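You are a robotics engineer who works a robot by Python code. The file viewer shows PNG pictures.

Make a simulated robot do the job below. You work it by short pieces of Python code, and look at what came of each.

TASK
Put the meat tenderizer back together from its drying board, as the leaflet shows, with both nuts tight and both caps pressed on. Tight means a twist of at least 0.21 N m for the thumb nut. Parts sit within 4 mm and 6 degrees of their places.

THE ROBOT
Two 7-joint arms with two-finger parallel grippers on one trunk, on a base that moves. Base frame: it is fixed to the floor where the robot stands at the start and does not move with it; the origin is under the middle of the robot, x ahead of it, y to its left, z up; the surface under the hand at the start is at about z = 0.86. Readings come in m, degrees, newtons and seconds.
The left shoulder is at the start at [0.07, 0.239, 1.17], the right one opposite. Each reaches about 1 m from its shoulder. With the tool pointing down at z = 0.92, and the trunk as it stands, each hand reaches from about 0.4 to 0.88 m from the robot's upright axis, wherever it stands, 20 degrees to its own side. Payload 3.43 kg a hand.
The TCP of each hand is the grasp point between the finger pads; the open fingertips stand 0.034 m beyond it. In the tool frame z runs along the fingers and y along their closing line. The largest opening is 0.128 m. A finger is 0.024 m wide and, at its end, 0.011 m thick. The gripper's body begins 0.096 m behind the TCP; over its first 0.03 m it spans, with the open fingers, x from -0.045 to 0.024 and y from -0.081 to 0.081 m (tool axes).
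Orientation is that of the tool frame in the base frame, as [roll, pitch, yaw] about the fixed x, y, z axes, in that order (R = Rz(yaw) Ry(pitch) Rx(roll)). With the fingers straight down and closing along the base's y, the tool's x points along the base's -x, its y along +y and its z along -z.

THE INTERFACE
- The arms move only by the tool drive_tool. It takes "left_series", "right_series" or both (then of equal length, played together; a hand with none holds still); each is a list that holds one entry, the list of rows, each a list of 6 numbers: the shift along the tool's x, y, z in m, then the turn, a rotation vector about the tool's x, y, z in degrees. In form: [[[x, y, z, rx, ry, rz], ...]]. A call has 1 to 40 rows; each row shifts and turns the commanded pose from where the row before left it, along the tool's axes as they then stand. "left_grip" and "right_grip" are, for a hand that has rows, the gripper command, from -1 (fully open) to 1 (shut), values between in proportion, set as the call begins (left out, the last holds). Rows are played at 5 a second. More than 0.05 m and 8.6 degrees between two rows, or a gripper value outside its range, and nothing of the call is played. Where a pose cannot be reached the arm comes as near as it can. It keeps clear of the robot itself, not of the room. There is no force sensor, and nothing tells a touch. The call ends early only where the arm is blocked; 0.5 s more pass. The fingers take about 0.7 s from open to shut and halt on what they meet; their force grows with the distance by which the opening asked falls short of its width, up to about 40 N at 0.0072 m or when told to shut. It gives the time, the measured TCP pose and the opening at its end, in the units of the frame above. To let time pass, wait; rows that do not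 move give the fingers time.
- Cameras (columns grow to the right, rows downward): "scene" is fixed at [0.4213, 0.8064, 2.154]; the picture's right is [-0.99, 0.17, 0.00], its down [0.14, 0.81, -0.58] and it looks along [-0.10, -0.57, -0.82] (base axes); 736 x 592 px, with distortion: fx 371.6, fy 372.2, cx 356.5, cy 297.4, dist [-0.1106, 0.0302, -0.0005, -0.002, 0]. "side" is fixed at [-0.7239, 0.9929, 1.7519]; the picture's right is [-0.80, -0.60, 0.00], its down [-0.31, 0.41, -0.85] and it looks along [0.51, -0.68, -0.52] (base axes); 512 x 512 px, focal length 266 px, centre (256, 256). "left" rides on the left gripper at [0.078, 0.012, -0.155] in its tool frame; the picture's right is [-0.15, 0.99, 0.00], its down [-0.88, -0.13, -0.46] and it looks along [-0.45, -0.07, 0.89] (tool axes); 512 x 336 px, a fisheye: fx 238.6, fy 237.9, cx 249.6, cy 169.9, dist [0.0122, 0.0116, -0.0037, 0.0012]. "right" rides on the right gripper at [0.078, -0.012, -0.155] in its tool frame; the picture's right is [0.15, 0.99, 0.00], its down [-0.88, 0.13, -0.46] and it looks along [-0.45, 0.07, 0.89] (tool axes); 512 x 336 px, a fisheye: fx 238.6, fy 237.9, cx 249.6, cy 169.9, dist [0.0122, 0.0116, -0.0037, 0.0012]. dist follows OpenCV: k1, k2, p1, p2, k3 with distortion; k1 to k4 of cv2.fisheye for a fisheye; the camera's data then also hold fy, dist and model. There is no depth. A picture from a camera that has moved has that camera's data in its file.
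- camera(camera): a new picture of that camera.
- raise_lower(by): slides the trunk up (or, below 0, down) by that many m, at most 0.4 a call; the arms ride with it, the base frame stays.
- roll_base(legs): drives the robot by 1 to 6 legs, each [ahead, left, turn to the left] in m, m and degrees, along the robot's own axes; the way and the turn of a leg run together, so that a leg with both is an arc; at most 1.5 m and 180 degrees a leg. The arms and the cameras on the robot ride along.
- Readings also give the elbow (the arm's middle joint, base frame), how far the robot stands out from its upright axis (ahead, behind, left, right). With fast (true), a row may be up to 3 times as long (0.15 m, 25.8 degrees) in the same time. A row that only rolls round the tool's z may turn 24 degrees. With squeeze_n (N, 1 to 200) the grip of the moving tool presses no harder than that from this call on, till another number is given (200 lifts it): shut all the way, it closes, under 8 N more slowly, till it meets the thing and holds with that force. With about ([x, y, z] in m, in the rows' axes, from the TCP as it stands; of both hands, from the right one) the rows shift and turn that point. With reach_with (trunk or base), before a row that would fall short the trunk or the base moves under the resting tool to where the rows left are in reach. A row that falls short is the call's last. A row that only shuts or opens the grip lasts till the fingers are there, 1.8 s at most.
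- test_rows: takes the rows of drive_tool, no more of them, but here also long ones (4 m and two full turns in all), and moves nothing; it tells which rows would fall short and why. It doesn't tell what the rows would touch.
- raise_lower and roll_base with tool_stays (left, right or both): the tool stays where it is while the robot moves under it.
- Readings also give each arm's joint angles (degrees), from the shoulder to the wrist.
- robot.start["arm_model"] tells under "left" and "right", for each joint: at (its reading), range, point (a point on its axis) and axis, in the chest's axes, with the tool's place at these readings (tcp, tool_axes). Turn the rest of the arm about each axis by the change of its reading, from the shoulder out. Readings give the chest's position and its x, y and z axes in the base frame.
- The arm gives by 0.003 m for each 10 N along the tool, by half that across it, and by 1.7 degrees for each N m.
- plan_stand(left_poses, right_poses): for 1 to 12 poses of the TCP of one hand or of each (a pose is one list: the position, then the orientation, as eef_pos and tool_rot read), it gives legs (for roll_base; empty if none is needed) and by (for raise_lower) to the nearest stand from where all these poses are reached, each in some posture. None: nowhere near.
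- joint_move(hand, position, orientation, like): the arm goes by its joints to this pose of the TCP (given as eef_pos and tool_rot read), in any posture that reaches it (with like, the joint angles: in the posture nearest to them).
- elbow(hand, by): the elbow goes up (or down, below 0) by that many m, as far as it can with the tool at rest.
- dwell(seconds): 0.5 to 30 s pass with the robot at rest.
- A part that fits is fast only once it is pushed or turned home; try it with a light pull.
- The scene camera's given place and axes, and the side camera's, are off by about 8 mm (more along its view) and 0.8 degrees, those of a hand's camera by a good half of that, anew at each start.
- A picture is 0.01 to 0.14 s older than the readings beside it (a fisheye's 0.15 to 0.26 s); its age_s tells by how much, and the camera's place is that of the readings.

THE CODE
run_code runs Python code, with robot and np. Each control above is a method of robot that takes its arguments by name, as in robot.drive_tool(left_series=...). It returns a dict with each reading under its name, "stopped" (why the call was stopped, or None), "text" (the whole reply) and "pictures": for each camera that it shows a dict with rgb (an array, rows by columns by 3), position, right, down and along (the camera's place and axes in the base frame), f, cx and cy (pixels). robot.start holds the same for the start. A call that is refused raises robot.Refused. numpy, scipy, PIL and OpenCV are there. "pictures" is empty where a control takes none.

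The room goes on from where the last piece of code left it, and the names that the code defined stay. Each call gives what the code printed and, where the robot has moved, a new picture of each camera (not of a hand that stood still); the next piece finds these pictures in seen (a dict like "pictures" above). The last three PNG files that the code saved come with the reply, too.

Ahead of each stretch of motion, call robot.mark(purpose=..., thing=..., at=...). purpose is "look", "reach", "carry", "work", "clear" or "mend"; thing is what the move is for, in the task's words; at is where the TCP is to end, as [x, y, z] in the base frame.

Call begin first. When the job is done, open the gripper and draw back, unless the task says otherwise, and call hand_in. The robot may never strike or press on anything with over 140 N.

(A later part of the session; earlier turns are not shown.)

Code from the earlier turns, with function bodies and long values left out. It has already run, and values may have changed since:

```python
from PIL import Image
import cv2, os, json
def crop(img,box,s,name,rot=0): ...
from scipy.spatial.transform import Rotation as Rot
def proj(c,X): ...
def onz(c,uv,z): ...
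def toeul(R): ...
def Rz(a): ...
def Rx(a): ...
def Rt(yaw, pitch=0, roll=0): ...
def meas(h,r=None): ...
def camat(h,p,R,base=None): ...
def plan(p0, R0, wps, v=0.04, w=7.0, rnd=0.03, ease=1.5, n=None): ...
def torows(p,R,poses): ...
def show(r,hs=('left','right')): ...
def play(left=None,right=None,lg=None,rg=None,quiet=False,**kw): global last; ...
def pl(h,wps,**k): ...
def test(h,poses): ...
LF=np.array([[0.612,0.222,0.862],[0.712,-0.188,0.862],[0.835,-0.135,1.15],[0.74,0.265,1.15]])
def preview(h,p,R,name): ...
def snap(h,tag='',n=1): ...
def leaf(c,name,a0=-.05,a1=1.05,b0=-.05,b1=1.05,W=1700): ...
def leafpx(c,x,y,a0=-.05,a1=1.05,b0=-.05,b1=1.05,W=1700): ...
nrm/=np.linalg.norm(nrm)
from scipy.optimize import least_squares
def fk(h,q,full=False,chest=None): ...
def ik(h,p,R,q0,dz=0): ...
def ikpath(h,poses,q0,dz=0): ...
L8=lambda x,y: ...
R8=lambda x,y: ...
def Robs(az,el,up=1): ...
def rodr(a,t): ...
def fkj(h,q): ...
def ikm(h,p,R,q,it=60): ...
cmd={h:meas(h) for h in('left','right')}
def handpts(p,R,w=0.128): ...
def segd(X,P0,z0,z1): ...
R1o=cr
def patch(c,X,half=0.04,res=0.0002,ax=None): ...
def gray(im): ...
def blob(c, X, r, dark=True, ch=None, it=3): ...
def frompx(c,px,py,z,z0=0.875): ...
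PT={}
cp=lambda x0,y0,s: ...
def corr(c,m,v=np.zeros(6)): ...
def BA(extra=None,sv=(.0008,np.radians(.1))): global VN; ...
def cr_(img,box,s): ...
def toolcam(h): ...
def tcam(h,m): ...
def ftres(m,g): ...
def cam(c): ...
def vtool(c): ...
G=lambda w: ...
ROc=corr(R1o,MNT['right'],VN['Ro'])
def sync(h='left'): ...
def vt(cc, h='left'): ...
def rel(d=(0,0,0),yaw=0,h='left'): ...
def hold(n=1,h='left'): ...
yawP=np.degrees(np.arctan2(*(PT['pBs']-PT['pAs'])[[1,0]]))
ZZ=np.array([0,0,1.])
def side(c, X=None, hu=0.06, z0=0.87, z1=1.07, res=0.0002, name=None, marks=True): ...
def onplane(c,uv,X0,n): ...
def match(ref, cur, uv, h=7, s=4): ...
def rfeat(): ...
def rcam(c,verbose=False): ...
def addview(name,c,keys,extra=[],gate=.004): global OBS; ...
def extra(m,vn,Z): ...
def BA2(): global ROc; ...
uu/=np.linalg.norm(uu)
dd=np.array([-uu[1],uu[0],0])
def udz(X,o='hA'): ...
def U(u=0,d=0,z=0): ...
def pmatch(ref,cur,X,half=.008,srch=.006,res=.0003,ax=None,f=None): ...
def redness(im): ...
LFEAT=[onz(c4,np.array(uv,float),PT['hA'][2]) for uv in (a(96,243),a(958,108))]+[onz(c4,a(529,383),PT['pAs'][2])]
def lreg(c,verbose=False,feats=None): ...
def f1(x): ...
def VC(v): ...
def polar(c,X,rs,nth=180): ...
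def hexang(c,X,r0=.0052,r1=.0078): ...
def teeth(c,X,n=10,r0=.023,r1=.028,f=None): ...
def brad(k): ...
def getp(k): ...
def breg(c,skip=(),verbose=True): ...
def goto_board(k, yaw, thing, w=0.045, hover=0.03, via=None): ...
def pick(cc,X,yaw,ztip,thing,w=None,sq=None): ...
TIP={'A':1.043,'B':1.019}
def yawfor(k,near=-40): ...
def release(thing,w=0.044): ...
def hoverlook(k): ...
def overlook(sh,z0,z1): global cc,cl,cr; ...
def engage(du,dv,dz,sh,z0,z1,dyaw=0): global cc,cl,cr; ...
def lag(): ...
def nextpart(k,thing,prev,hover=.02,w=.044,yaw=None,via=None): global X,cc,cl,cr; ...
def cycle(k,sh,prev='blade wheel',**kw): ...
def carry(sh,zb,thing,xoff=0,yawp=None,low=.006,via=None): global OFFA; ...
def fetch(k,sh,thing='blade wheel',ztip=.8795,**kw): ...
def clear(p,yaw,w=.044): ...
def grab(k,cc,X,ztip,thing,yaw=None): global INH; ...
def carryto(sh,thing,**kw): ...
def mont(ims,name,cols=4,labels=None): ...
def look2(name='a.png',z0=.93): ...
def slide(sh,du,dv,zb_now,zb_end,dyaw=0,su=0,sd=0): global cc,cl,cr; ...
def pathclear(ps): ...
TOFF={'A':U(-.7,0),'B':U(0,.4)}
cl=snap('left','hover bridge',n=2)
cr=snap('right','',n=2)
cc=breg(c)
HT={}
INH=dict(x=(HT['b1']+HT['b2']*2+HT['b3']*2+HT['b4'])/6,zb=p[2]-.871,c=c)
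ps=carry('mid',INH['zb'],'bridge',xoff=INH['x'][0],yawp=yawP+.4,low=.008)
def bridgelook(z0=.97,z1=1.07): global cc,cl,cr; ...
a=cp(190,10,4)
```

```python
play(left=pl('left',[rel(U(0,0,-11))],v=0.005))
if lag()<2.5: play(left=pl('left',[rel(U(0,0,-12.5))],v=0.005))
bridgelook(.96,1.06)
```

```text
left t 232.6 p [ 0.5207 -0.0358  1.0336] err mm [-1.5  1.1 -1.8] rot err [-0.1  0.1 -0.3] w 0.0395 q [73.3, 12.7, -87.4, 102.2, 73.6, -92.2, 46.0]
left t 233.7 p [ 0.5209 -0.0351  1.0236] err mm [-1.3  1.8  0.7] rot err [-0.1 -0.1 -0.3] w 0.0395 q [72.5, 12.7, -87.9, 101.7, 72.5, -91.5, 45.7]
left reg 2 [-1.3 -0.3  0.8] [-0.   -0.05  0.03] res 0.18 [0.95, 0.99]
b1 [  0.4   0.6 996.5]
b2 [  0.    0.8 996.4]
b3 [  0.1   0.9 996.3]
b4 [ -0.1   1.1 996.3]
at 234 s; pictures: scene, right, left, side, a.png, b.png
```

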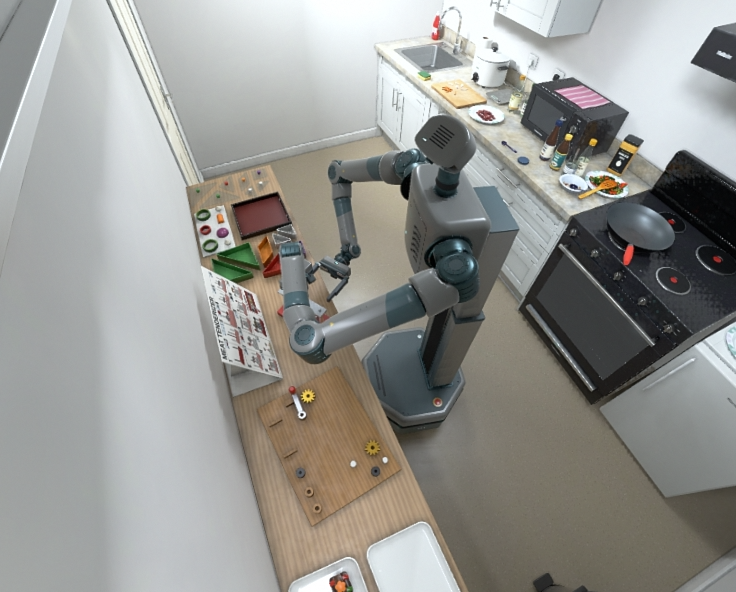

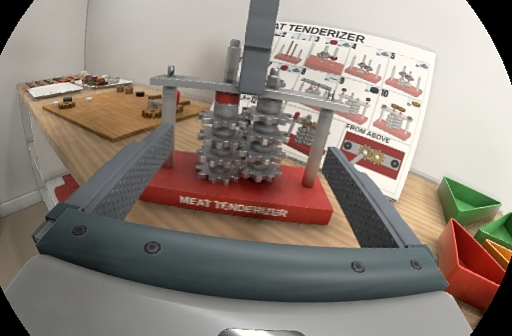

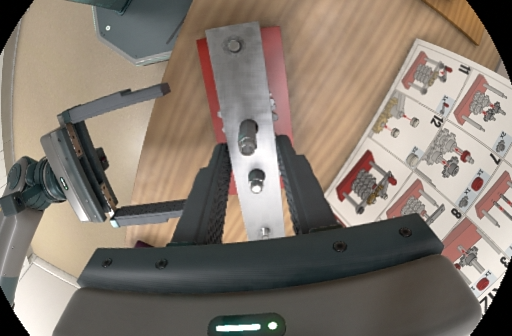

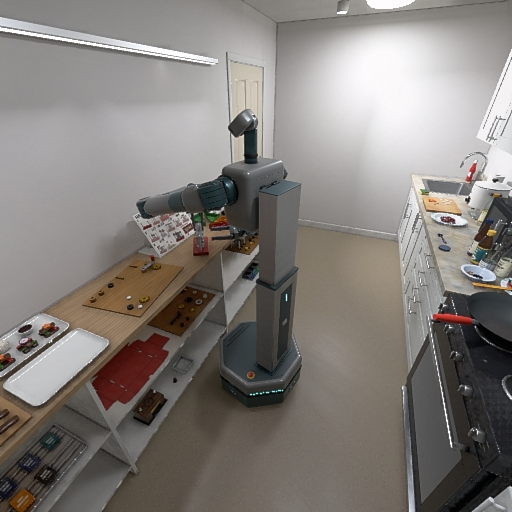

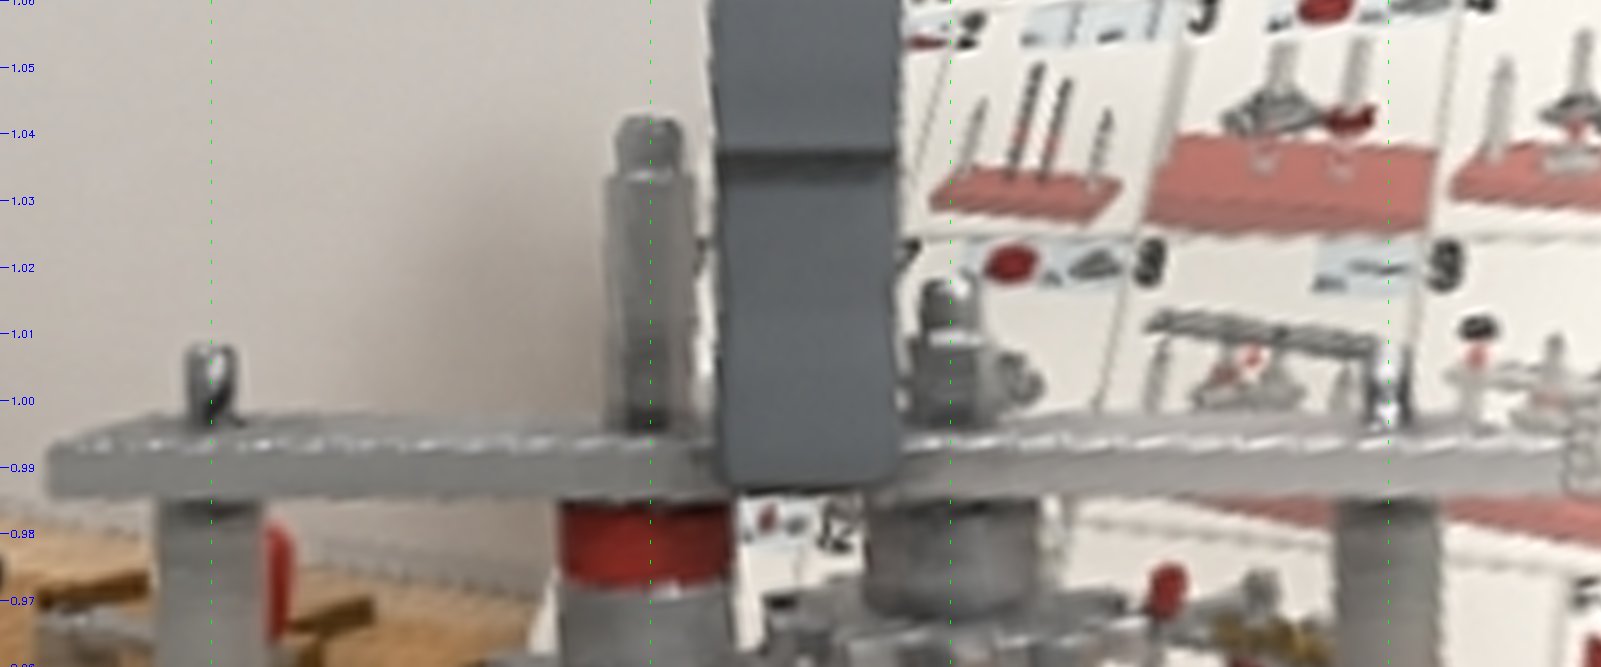

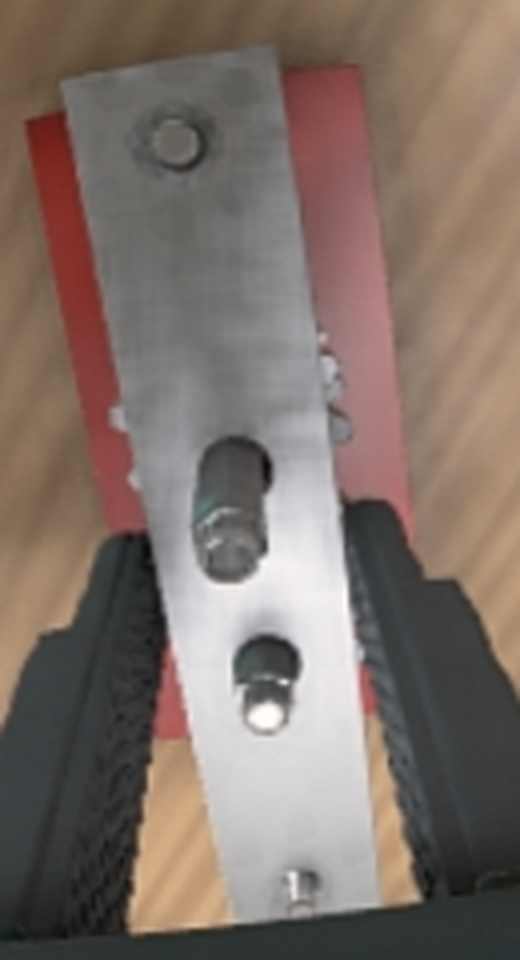

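```python
release('bridge',.052)
OFFB=np.array([.0025,0.0005,-.0015])
psl=goto_board('n1',-20,'thumb nut',hover=.022)
pr_,Rr_=vt(ROc,'right'); offR=pr_-cmd['right'][0]; print(udz(pr_,'pAs'),offR, Rr_[:,2]@uu, Rr_[:,2]@ZZ)
tg=PT['pAs']+U(0,-22); tg[2]=.964; tg=tg-offR; Rr=cmd['right'][1]
psr=pl('right',[(tg+U(0,-75),Rr),(tg,Rr)],v=.012,rnd=.02)
psr=[cmd['right']]*5+psr
n=max(len(psl),len(psr)); pad=lambda ps:list(ps)+[ps[-1]]*(n-len(ps))
t=robot.test_rows(left_series=[torows(*cmd['left'],pad(psl))],right_series=[torows(*cmd['right'],pad(psr))])['text']; print(t,len(psl),len(psr))
assert t.startswith('every')
play(left=psl,right=psr,rg=G(.029))
cl,cc,X=hoverlook('n1'); cr=snap('right','at post',n=3)
mont([cr_(cr['rgb'],(190,40,320,200),6),patch(cc,X,.04,.0001)],'a.png')
```

```text
[  95.  -103.5  952.8] [0.0011 0.     0.0006] -0.017189741146797822 0.0019343018561937275
every row is in reach 20 21
left t 239.9 p [0.58   0.5589 0.9409] err mm [ 2.8  0.2 -1.8] rot err [-0.1 -0.2 -0.4] w 0.0524 q [62.2, 64.3, -82.1, 79.1, 81.2, -70.6, -5.0]
right t 239.9 p [0.4375 0.006  0.9647] err mm [-0.9 -0.8  1.3] rot err [0.3 0.1 0.2] w 0.0287 q [45.9, 35.7, -117.0, 114.0, -77.0, -56.9, -61.3]
board reg 2 [ 1.7 -0.5 -0.3] [-0.01  0.05 -0.08] res {'k1': 0.0, 'n1': 0.0}
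seen-cmd [ 4.6  1.4 -2.7] part moved [-0.1 -0.   0. ] hex [13.9, 0.5] teeth  None
at 240 s; pictures: scene, right, left, side, a.png
```

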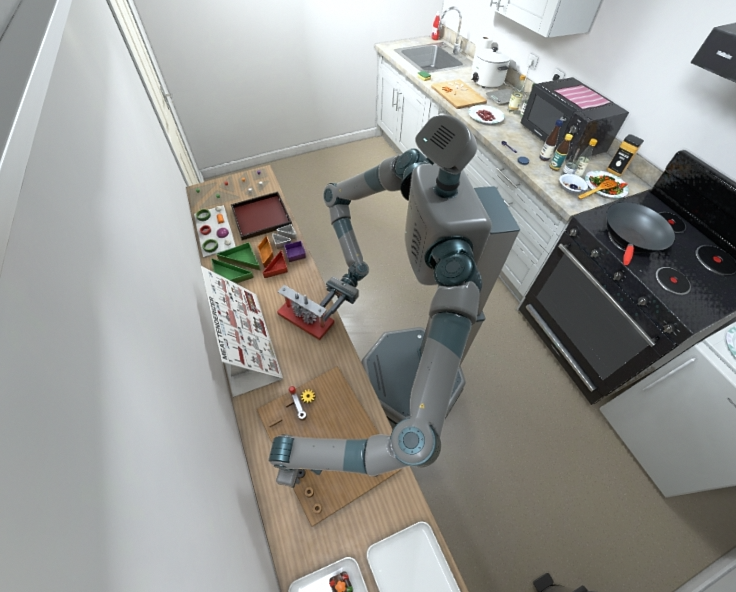

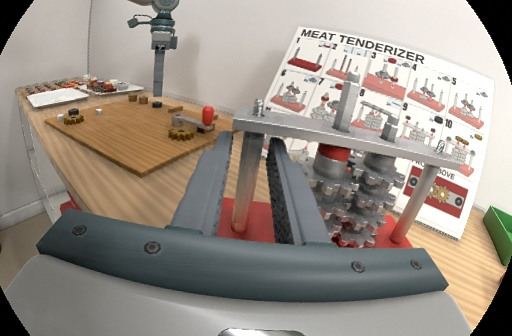

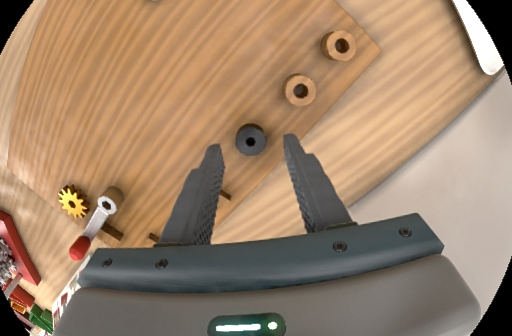

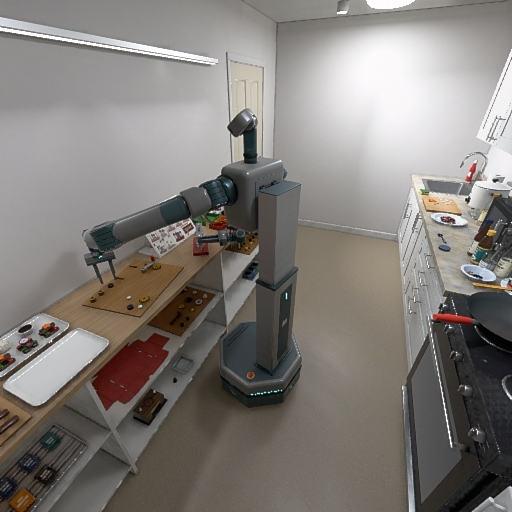

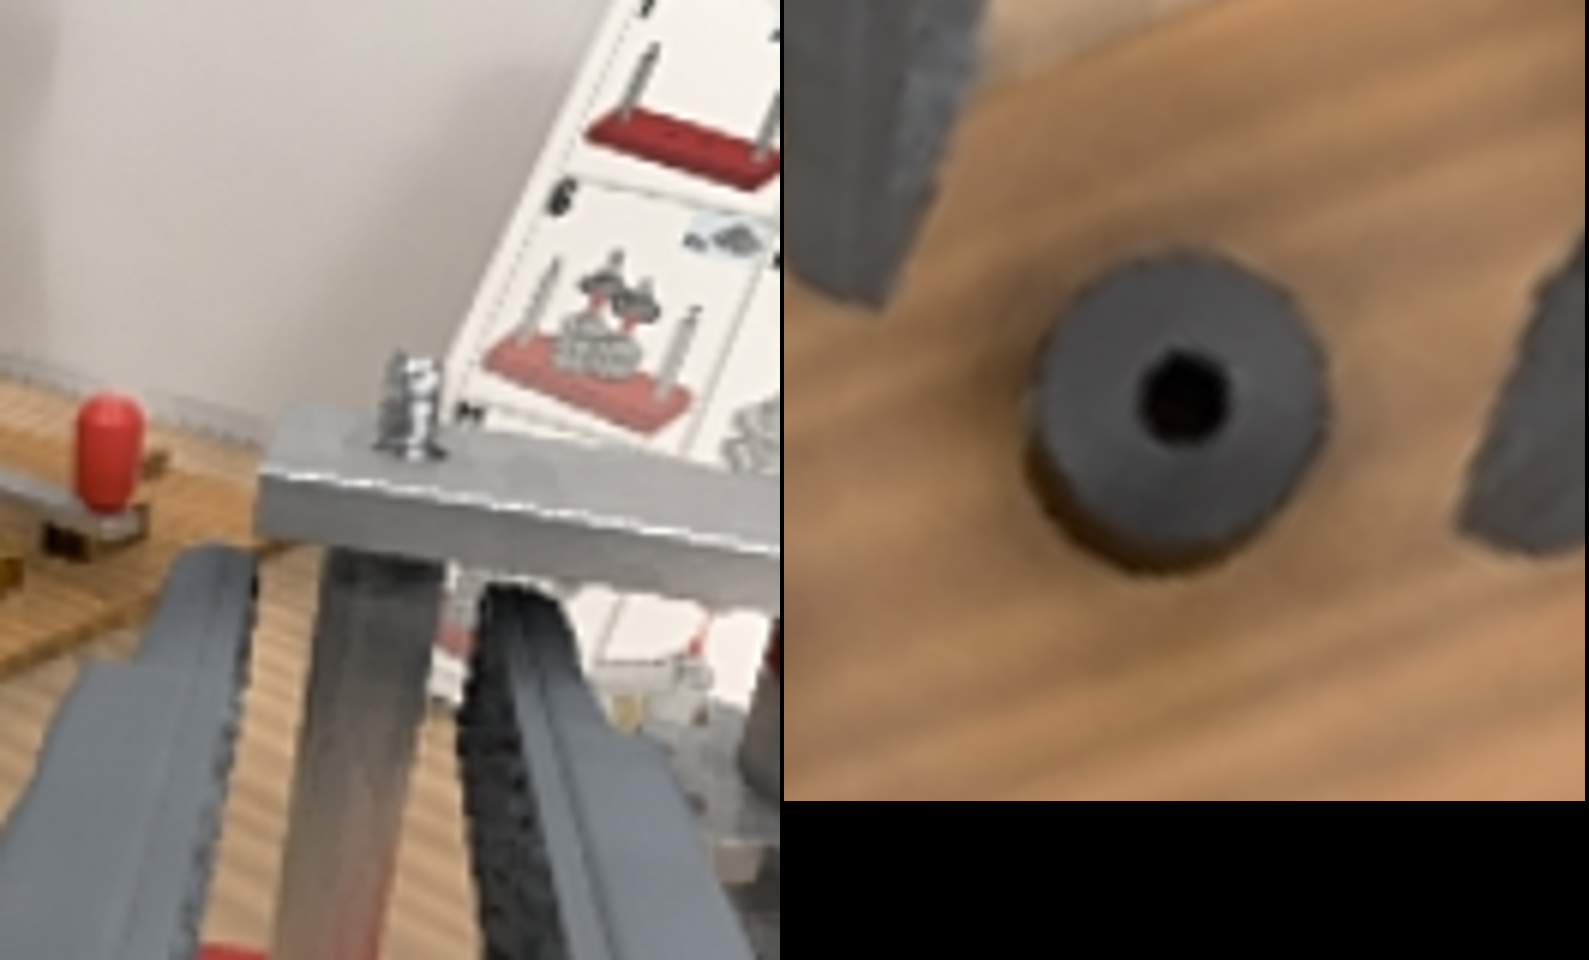

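```python
R2o=cr; c0=cam(cr)
im=cr_(cr['rgb'],(215,55,475,195),7).copy()
M=PT['mid']*[1,1,0]
KN={'pA':PT['pAs']*[1,1,0]+[0,0,1.0083],'pB':PT['pBs']*[1,1,0]+[0,0,1.0083],'tA':PT['hA']*[1,1,0]+[0,0,1.043],'tB':PT['hB']*[1,1,0]+[0,0,1.019],
 'c1':M+U(-105,-20,996),'c2':M+U(-105,20,996),'c3':M+U(105,-20,996),'c4':M+U(-105,-20,988),'c5':M+U(105,-20,988)}
for k,Xk in KN.items(): cv2.circle(im,tuple(np.round((proj(c0,Xk)+.5-[215,55])*7).astype(int).tolist()),3,(0,255,0),-1)
Image.fromarray(im).save('a.png')
```

```text
at 240 s; pictures: a.png
```

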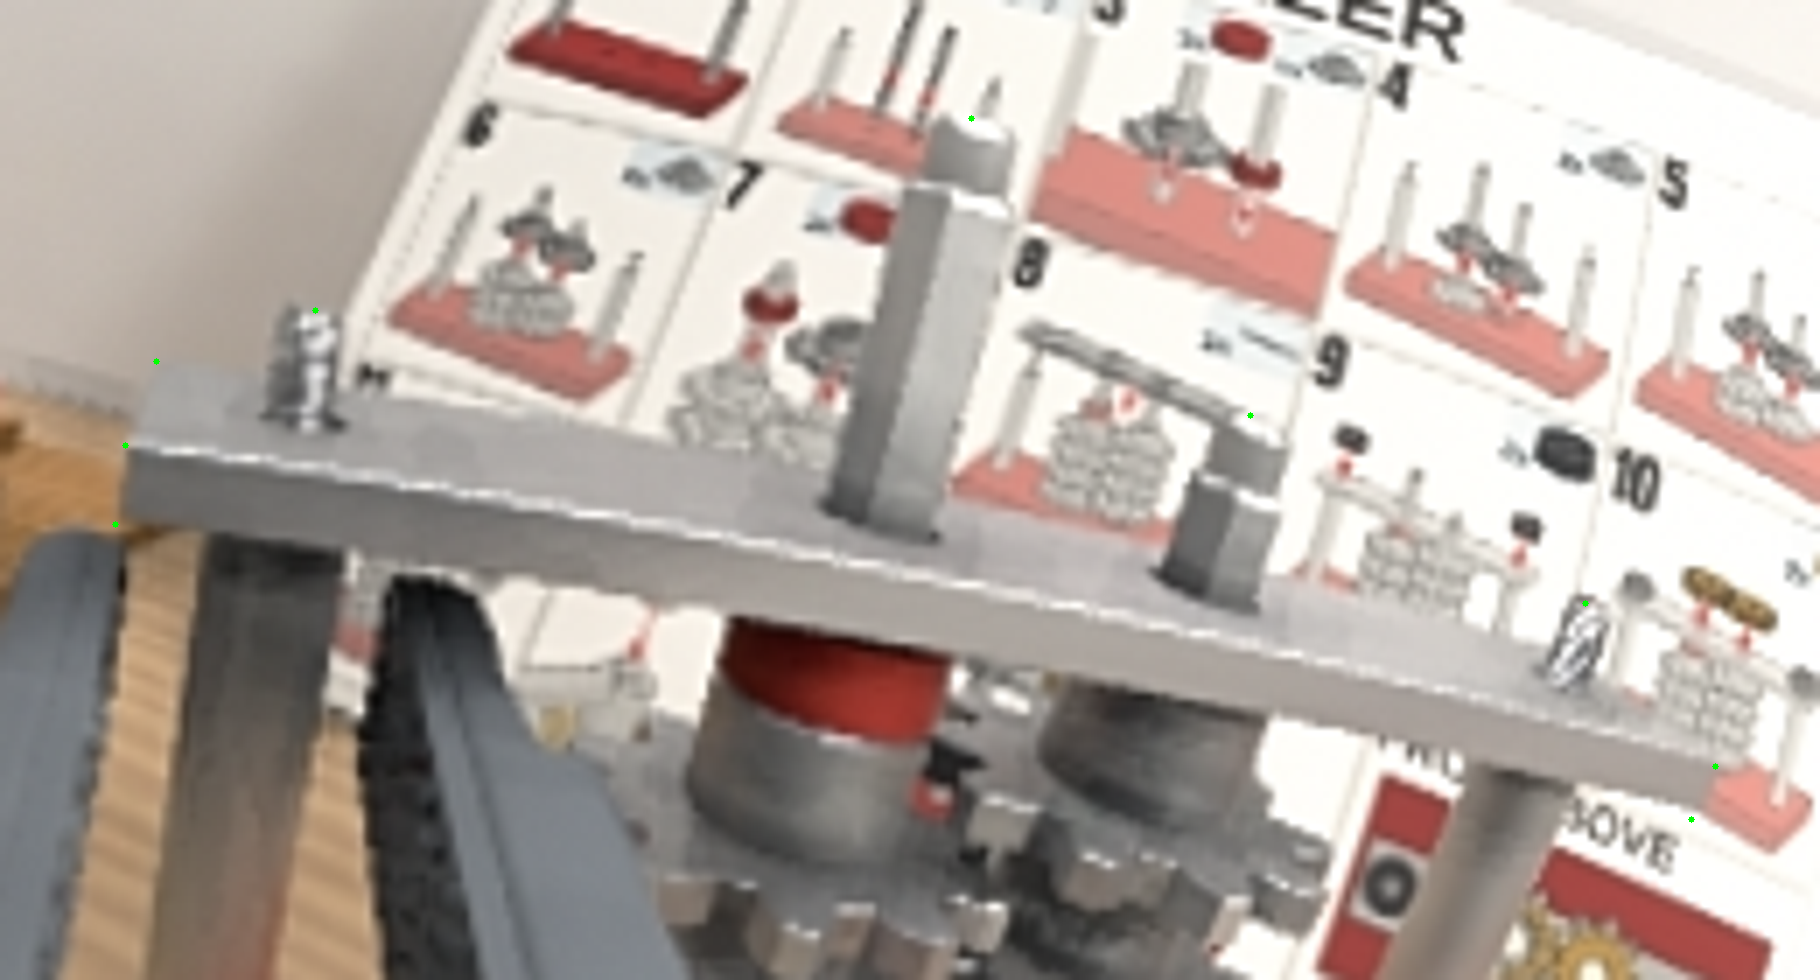

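```python
a=cp(215,55,7)
KO={'pA':a(311,309),'tA':a(972,120),'tB':a(1253,424),'pB':a(1587,600),'c1':a(130,446),'c4':a(121,522)}
Xk=np.array([KN[k] for k in KO]);Uk=np.array(list(KO.values()))
v=least_squares(lambda v:np.r_[((proj(corr(c0,v),Xk)-Uk)/.5).ravel(),v[:3]/.0015,v[3:]/np.radians(.12)],np.zeros(6),x_scale=1e-3).x
ROc_old,R1o_old=ROc,R1o; ROc=corr(c0,v); R1o=R2o; print(np.round(v[:3]*1e3,1),np.round(proj(ROc,Xk)-Uk,1))
p,R=vt(ROc,'right'); print('post in right tool',np.round(R.T@(PT['pAs']*[1,1,0]+[0,0,p[2]]-p)*1e3,1))
def rfeat():
    f=[]
    for uv in[(312,37),(345,45),(375,50),(410,62),(305,60),(452,80),(482,100),(485,128),(440,190),(455,195),(278,108)]: f.append((uv,onplane(ROc,np.array(uv,float),LF[0],nrm),'l'))
    for uv in[(325,150),(345,165),(385,160),(400,240),(345,210),(380,200),(240,228)]: f.append((uv,onplane(ROc,np.array(uv,float),PT['mid']-dd*.012,dd),'b'))
    return f
grab('n1',cc,X,.8745,'thumb nut',yaw=-20)
TIP['pAs']=1.0083;TIP['pBs']=1.0083
def nutlook(o,z0=.985,z1=1.045):
    global cl,cr,cc
    cl=snap('left','nut',n=2);cr=snap('right','',n=2)
    fs=LFEAT[:2] if o=='pAs' else LFEATB
    cc=lreg(cl,True,feats=fs); p,R=vt(cc); print('nut',udz(p+R@INH['x'],o),'yaw',round((toeul(R)[2])%360-180,1))
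    mont([side(cr,PT[o],hu=.04,z0=z0,z1=z1,res=.0001),cr_(cl['rgb'],(205,105,305,195),8)],'a.png')
ps=carry('pAs',INH['zb'],'thumb nut',xoff=INH['x'][0],yawp=yawP+90,low=.007); test('left',ps); play(left=ps)
nutlook('pAs')
```

```text
[-0.2  0.  -0.2] [[ 0.9  0.3]
 [ 0.2 -0.1]
 [-0.2 -1.1]
 [-0.2  0.6]
 [-0.3 -0. ]
 [-0.4  0.3]]
post in right tool [-0.   1.4 24.8]
move [ -2.2  -0.9 -31.6] turn 0.3
left t 241.6 p [0.5801 0.5575 0.9101] err mm [ 5.1 -0.2 -1.1] rot err [-0.2 -0.  -0.7] w 0.0285 q [59.5, 62.5, -82.2, 76.3, 80.7, -67.7, -5.7]
in hand [ 1.3  0.3 24. ] hex off -23.3 tcp z 0.9093
every row is in reach
left t 246.6 p [0.4543 0.0259 1.0527] err mm [-2.3 -0.3 -0.6] rot err [-0.1 -0.  -0.7] w 0.0285 q [69.7, 21.0, -82.9, 120.1, 73.0, -98.9, 143.4]
left reg 1 [ 7.5 -0.9 -0.5] [0.02 0.14 0.06] res 0.16 [0.99]
nut [  -9.8    1.6 1029.1] yaw 46.9
right reg 17 [ 1.2  1.  -1.2] [ 0.1  -0.05  0.07] max res 4.05
at 247 s; pictures: scene, right, left, side, a.png
```

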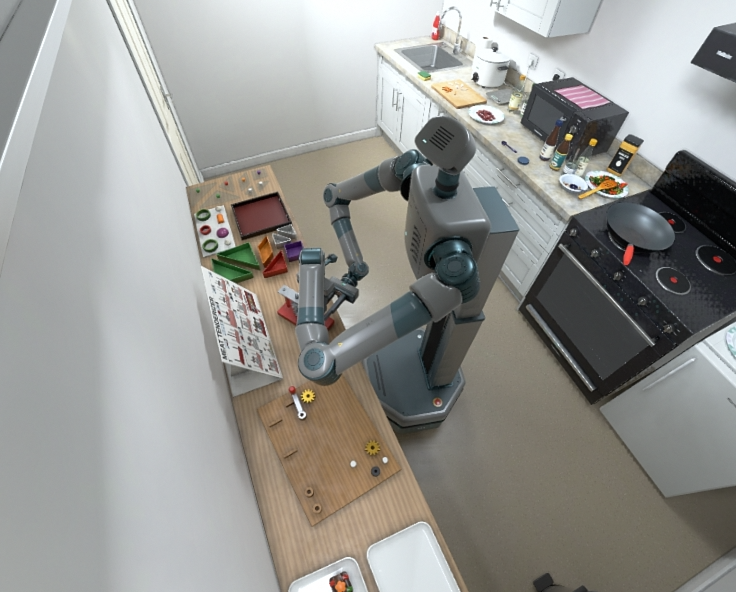

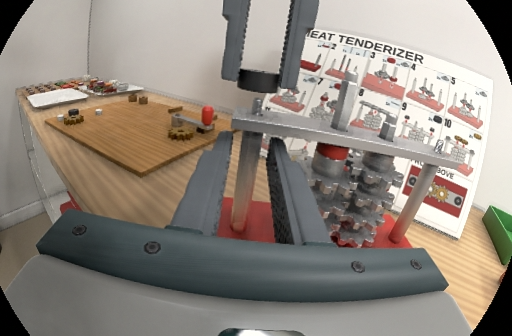

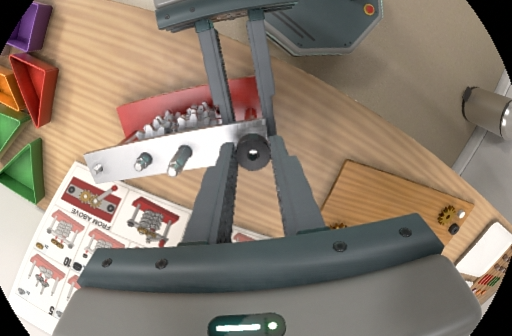

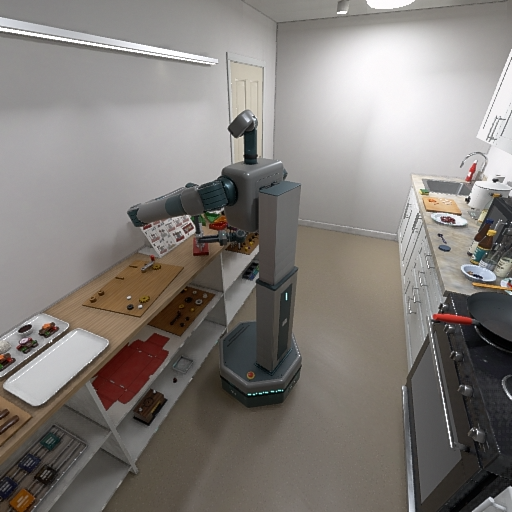

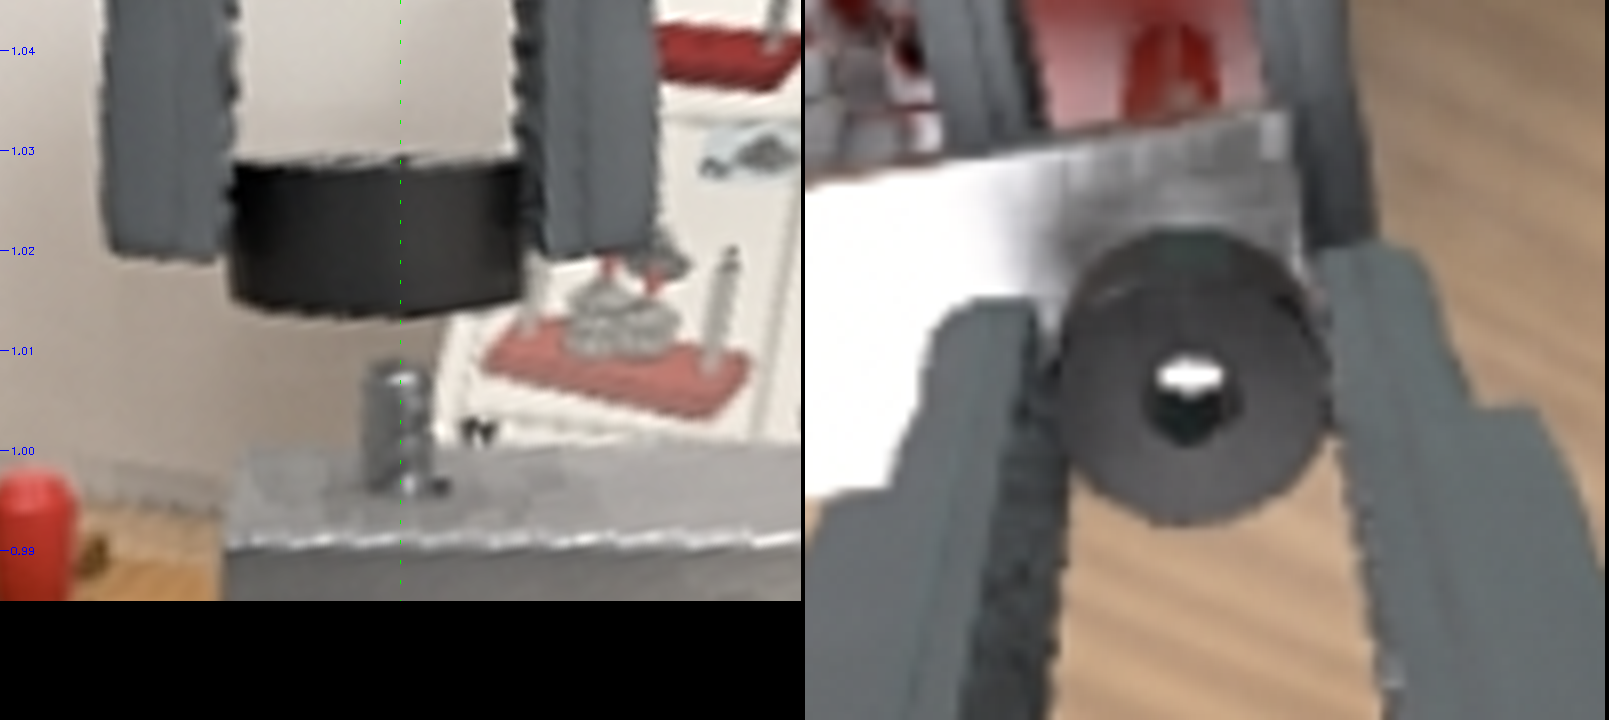

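```python
def overlay(c,box,s,pts,name):
    im=cr_(c['rgb'],box,s).copy()
    for k,Xk in pts.items():
        q=tuple(np.round((proj(c,Xk)+.5-box[:2])*s).astype(int).tolist()); cv2.circle(im,q,2,(0,255,0),-1); cv2.putText(im,k,(q[0]+6,q[1]-6),0,.45,(0,0,255),1)
    Image.fromarray(im).save(name)
KN.update(c6=M+U(105,20,996),q3=M+U(105,-50,886.4))
overlay(cam(cl),(75,95,295,195),8,KN,'a.png')
```

```text
at 247 s; pictures: a.png
```

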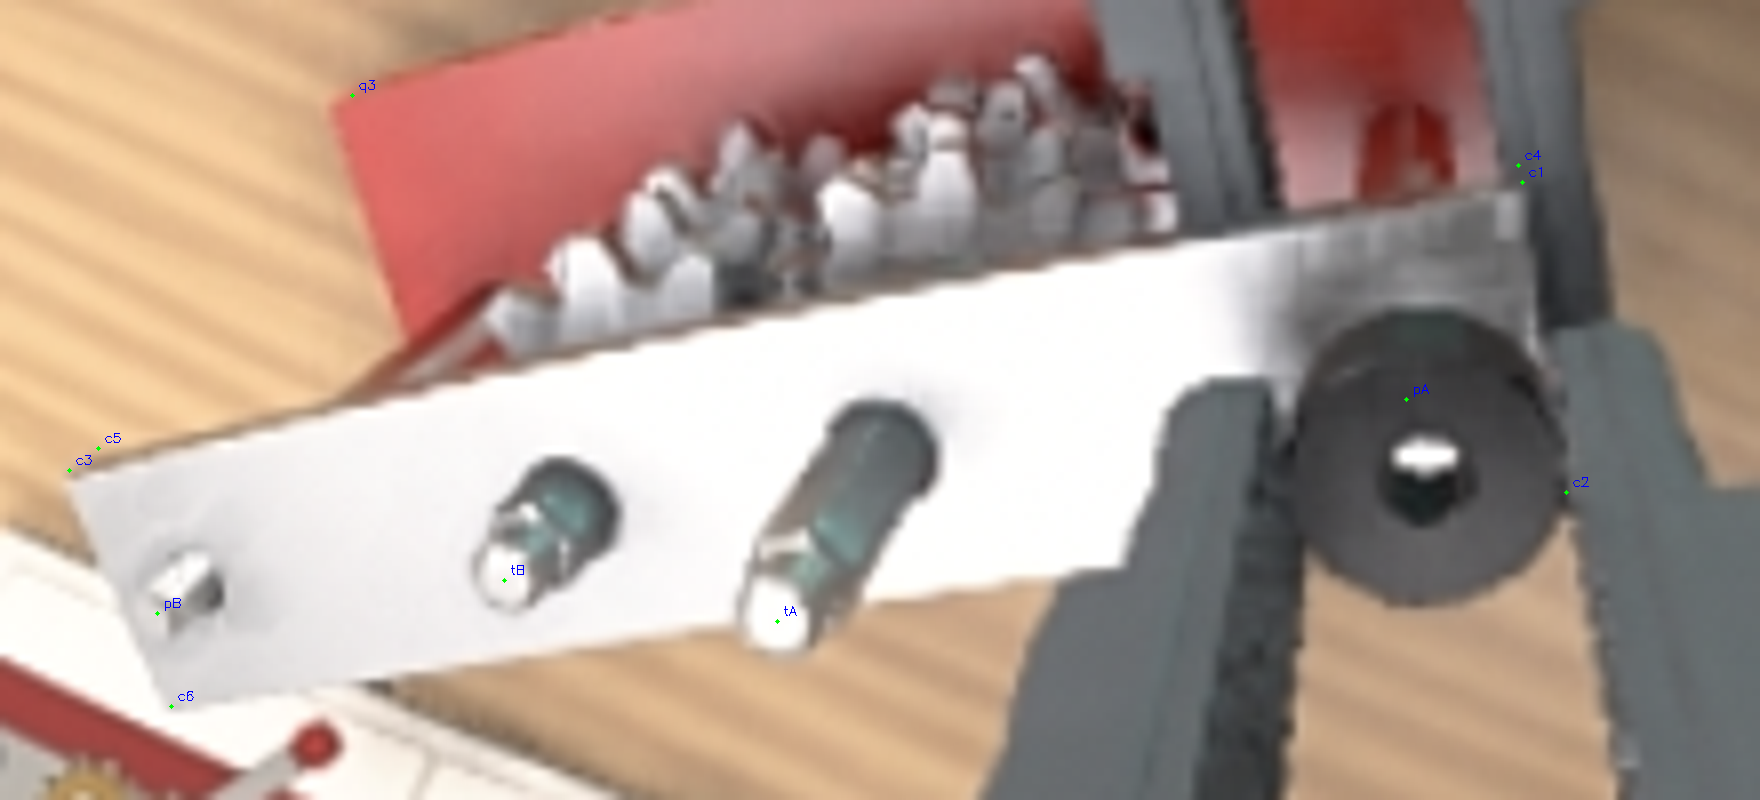

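```python
cc=cam(cl); a=cp(75,95,8); p,R=vt(cc)
print('nut by hole',udz(onz(cc,a(1424,480),1.0287),'pAs'),'by in-hand',udz(p+R@INH['x'],'pAs'),'tipA',udz(onz(cc,a(778,619),1.043)),'tipB',udz(onz(cc,a(506,578),1.019),'hB'))
p,R=vt(rcam(cr),'right'); print('post in right tool',np.round(R.T@(PT['pAs']*[1,1,0]+[0,0,p[2]]-p)*1e3,1))
```

```text
nut by hole [  -1.6    1.5 1028.7] by in-hand [  -1.7    1.4 1029.1] tipA [  -0.2   -0.2 1043. ] tipB [  -0.3   -0.2 1019. ]
post in right tool [-0.   0.4 26.2]
at 247 s; pictures: none, as the robot has not moved
```

```python
play(left=pl('left',[rel(U(1.7,-1.4,-2)),rel(U(1.7,-1.4,-5))],v=.003,rnd=.001),right=hold(1,'right'),rg=1)
def nutlook(o,z0=.985,z1=1.045,name='a.png'):
    global cl,cr,cc
    cl=snap('left','nut',n=2);cr=snap('right','',n=2); cc=cam(cl); p,R=vt(cc)
    print('nut',udz(p+R@INH['x'],o),'yaw',round((toeul(R)[2])%360-180,1))
    mont([side(cr,PT[o],hu=.04,z0=z0,z1=z1,res=.0001),cr_(cl['rgb'],(205,105,305,195),8)],name)
nutlook('pAs')
overlay(cc,(75,95,295,195),6,KN,'b.png')
```

```text
left t 248.9 p [0.4556 0.0255 1.0463] err mm [-1.3  1.4 -2. ] rot err [-0.  -0.  -0.5] w 0.0285 q [68.9, 21.0, -83.5, 119.5, 71.9, -98.3, 142.9]
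right t 248.9 p [0.4368 0.0044 0.964 ] err mm [-1.6 -2.4  0.6] rot err [ 0.2 -0.   0.3] w 0.0159 q [46.3, 35.5, -117.5, 114.2, -76.6, -57.5, -61.7]
nut [  -0.7    0.6 1021.5] yaw 47.1
at 249 s; pictures: scene, right, left, side, a.png, b.png
```

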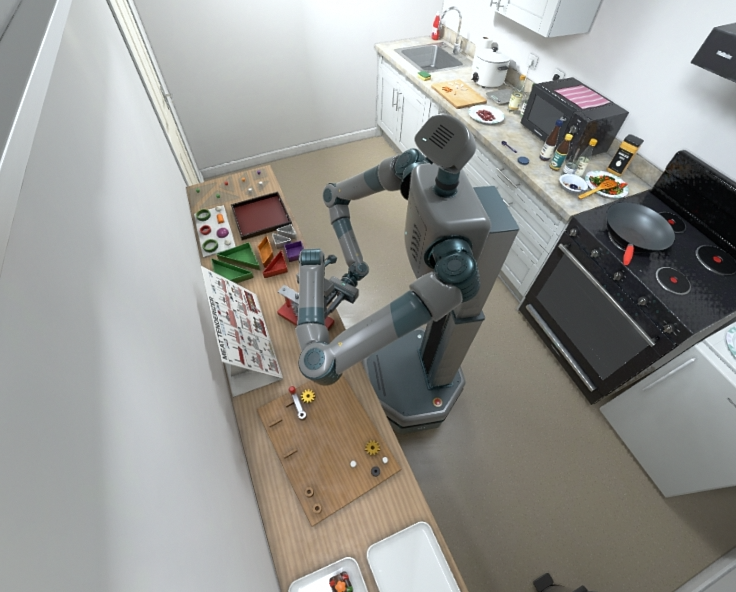

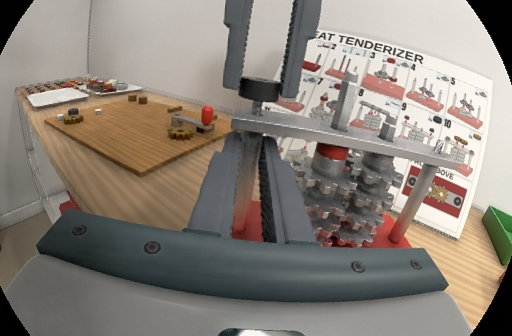

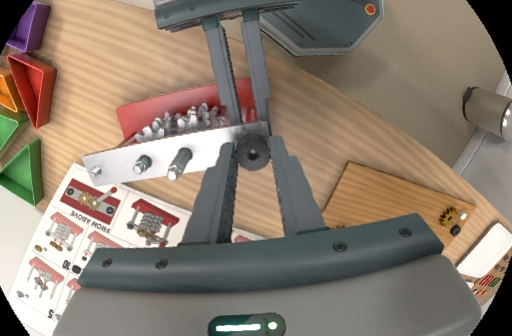

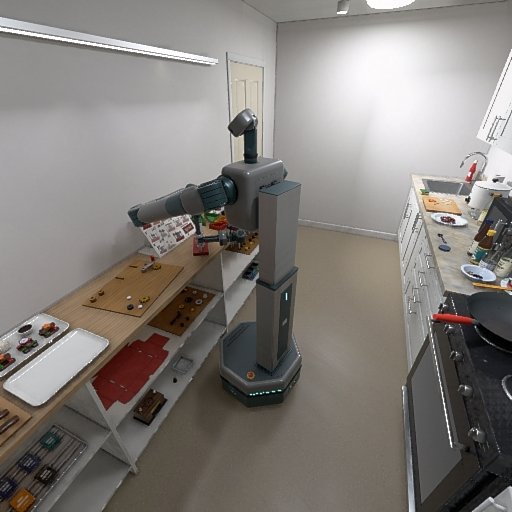

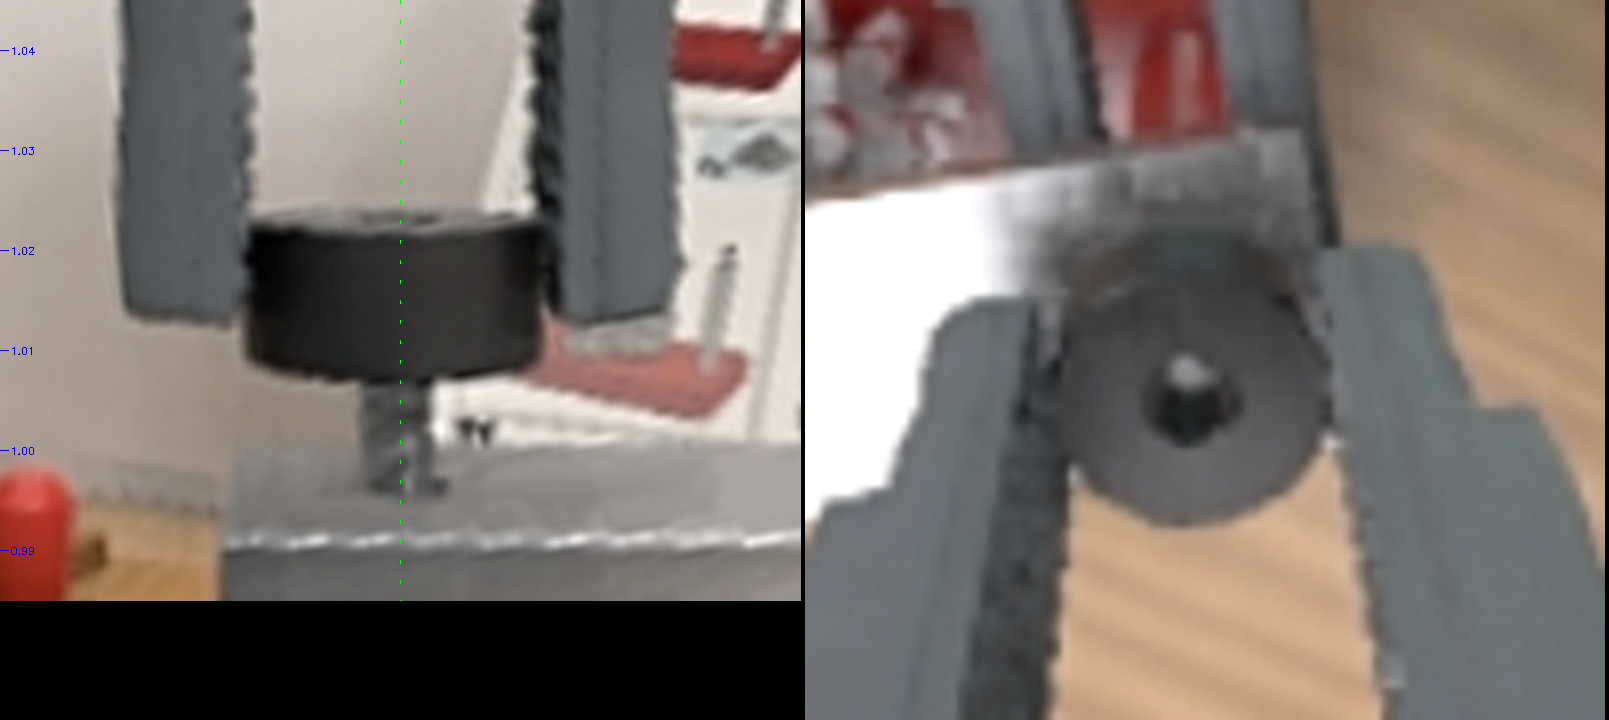

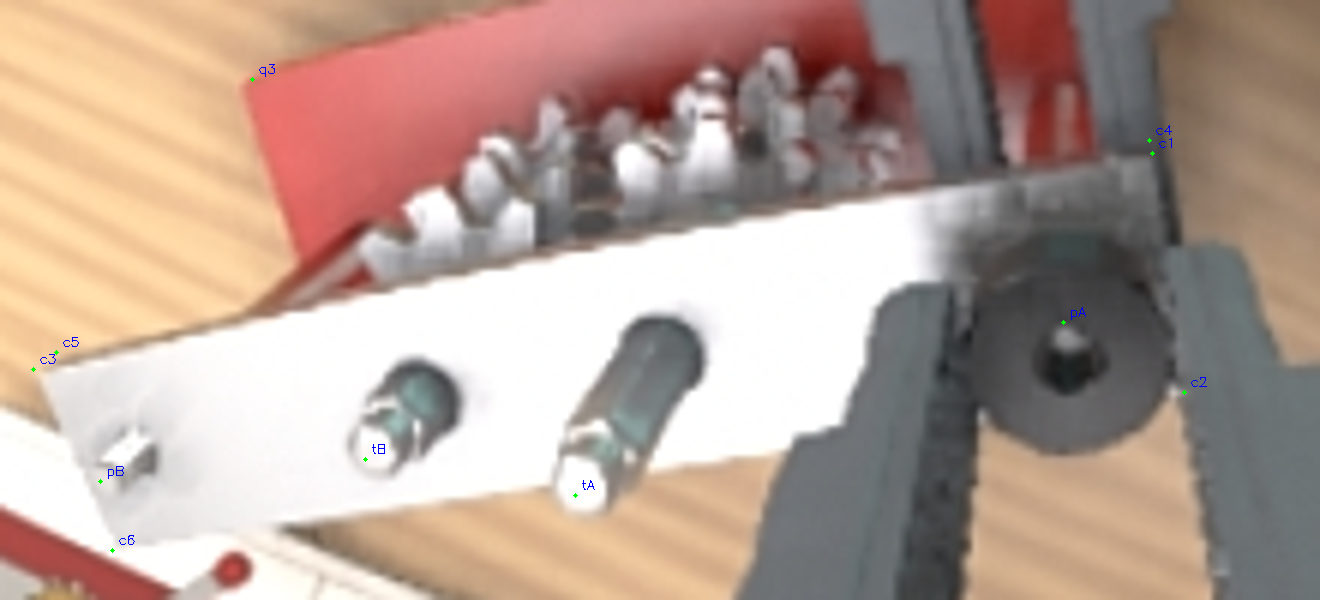

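```python
play(left=pl('left',[rel(U(0,-.3,-8))],v=.003))
nutlook('pAs')
```

```text
left t 250.0 p [0.4537 0.0243 1.04  ] err mm [-3.   0.5 -0.3] rot err [-0.1  0.1 -0.5] w 0.0285 q [68.3, 21.0, -83.9, 119.2, 71.0, -97.9, 142.7]
nut [  -1.5    1.  1015.2] yaw 47.0
right reg 15 [ 0.2  0.5 -1.4] [-0.04  0.24  0.01] max res 1.68
at 250 s; pictures: scene, right, left, side, a.png
```

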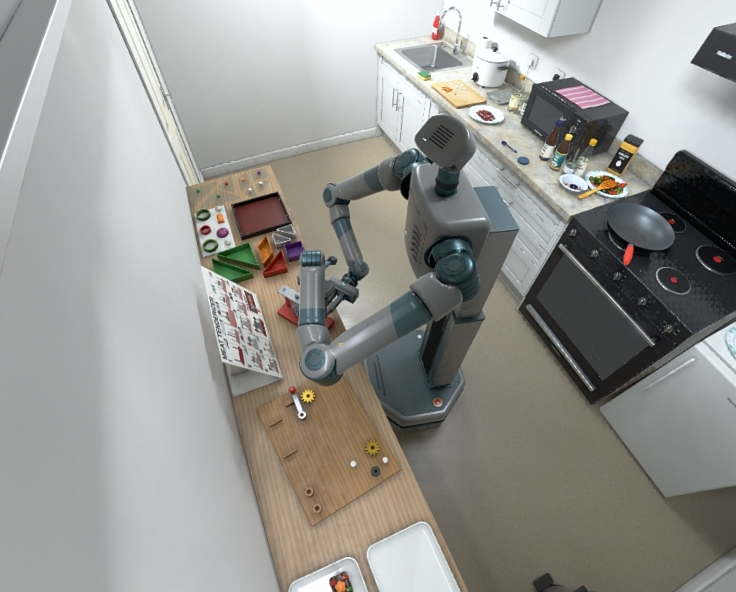

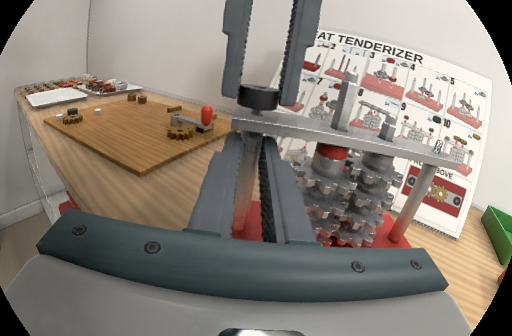

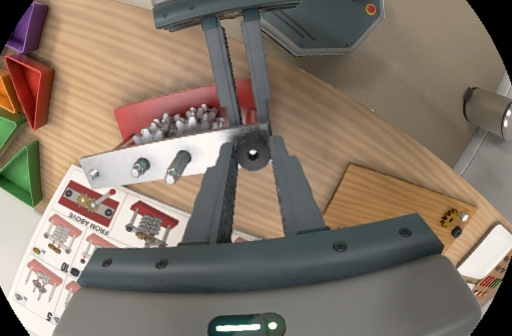

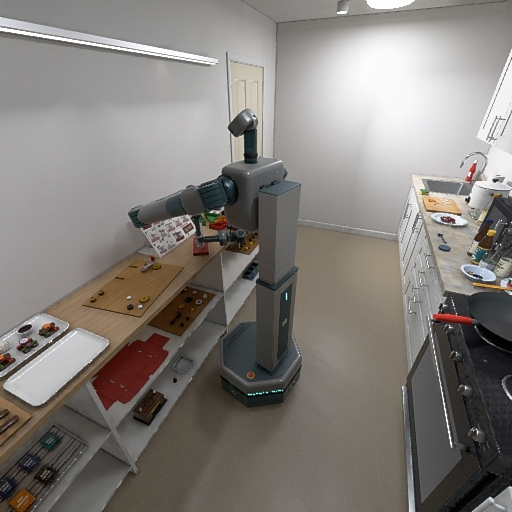

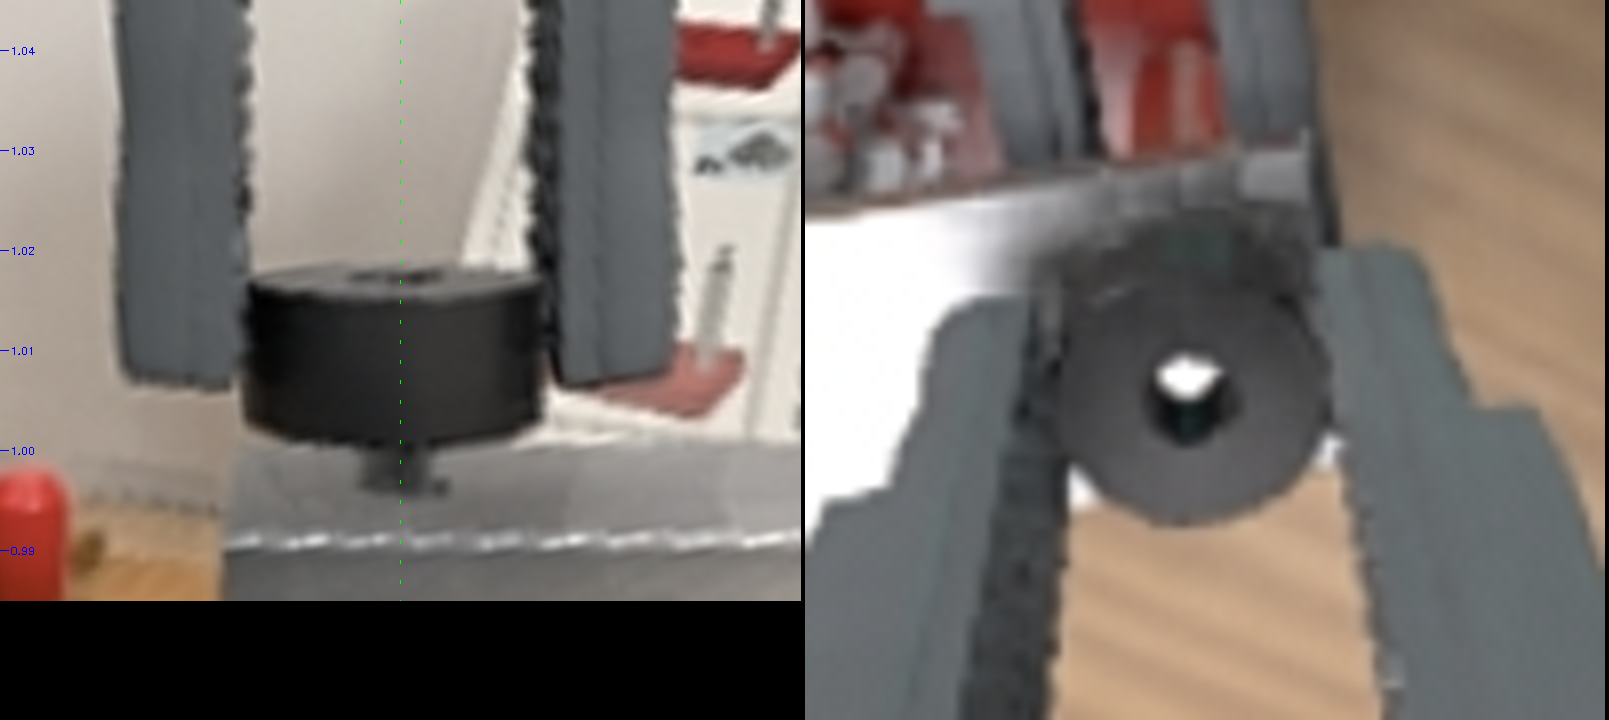

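```python
def turnposes(ang,dz,xn,step=8.3):
    p0,R0_=cmd['left']; c=p0+R0_[:,0]*xn
    N=int(np.ceil(abs(ang)/step))+1; w=np.ones(N); w[0]=w[-1]=.5; s=np.cumsum(w)/w.sum()
    return [(c-(Rz(ang*a)@R0_)[:,0]*xn+[0,0,dz*a/1000],Rz(ang*a)@R0_) for a in s]
def yawerr(): return Rot.from_matrix(meas('left')[1]@cmd['left'][1].T).as_rotvec(degrees=True)[2]
ps=turnposes(-295,-4,.0007); test('left',ps)
robot.mark(purpose='work',thing='thumb nut',at=list(cmd['left'][0]-[0,0,.006]))
play(left=turnposes(-180,-3,.0007),squeeze_n=24)
nutlook('pAs')
```

```text
every row is in reach
left t 255.1 p [0.4549 0.0245 1.0379] err mm [-0.8  1.7  0.6] rot err [ 0.1  0.1 -0.4] w 0.0285 q [82.7, 20.1, -100.6, 118.9, 77.4, -82.1, -32.6]
nut [   1.     2.1 1014.9] yaw -133.0
at 255 s; pictures: scene, right, left, side, a.png
```

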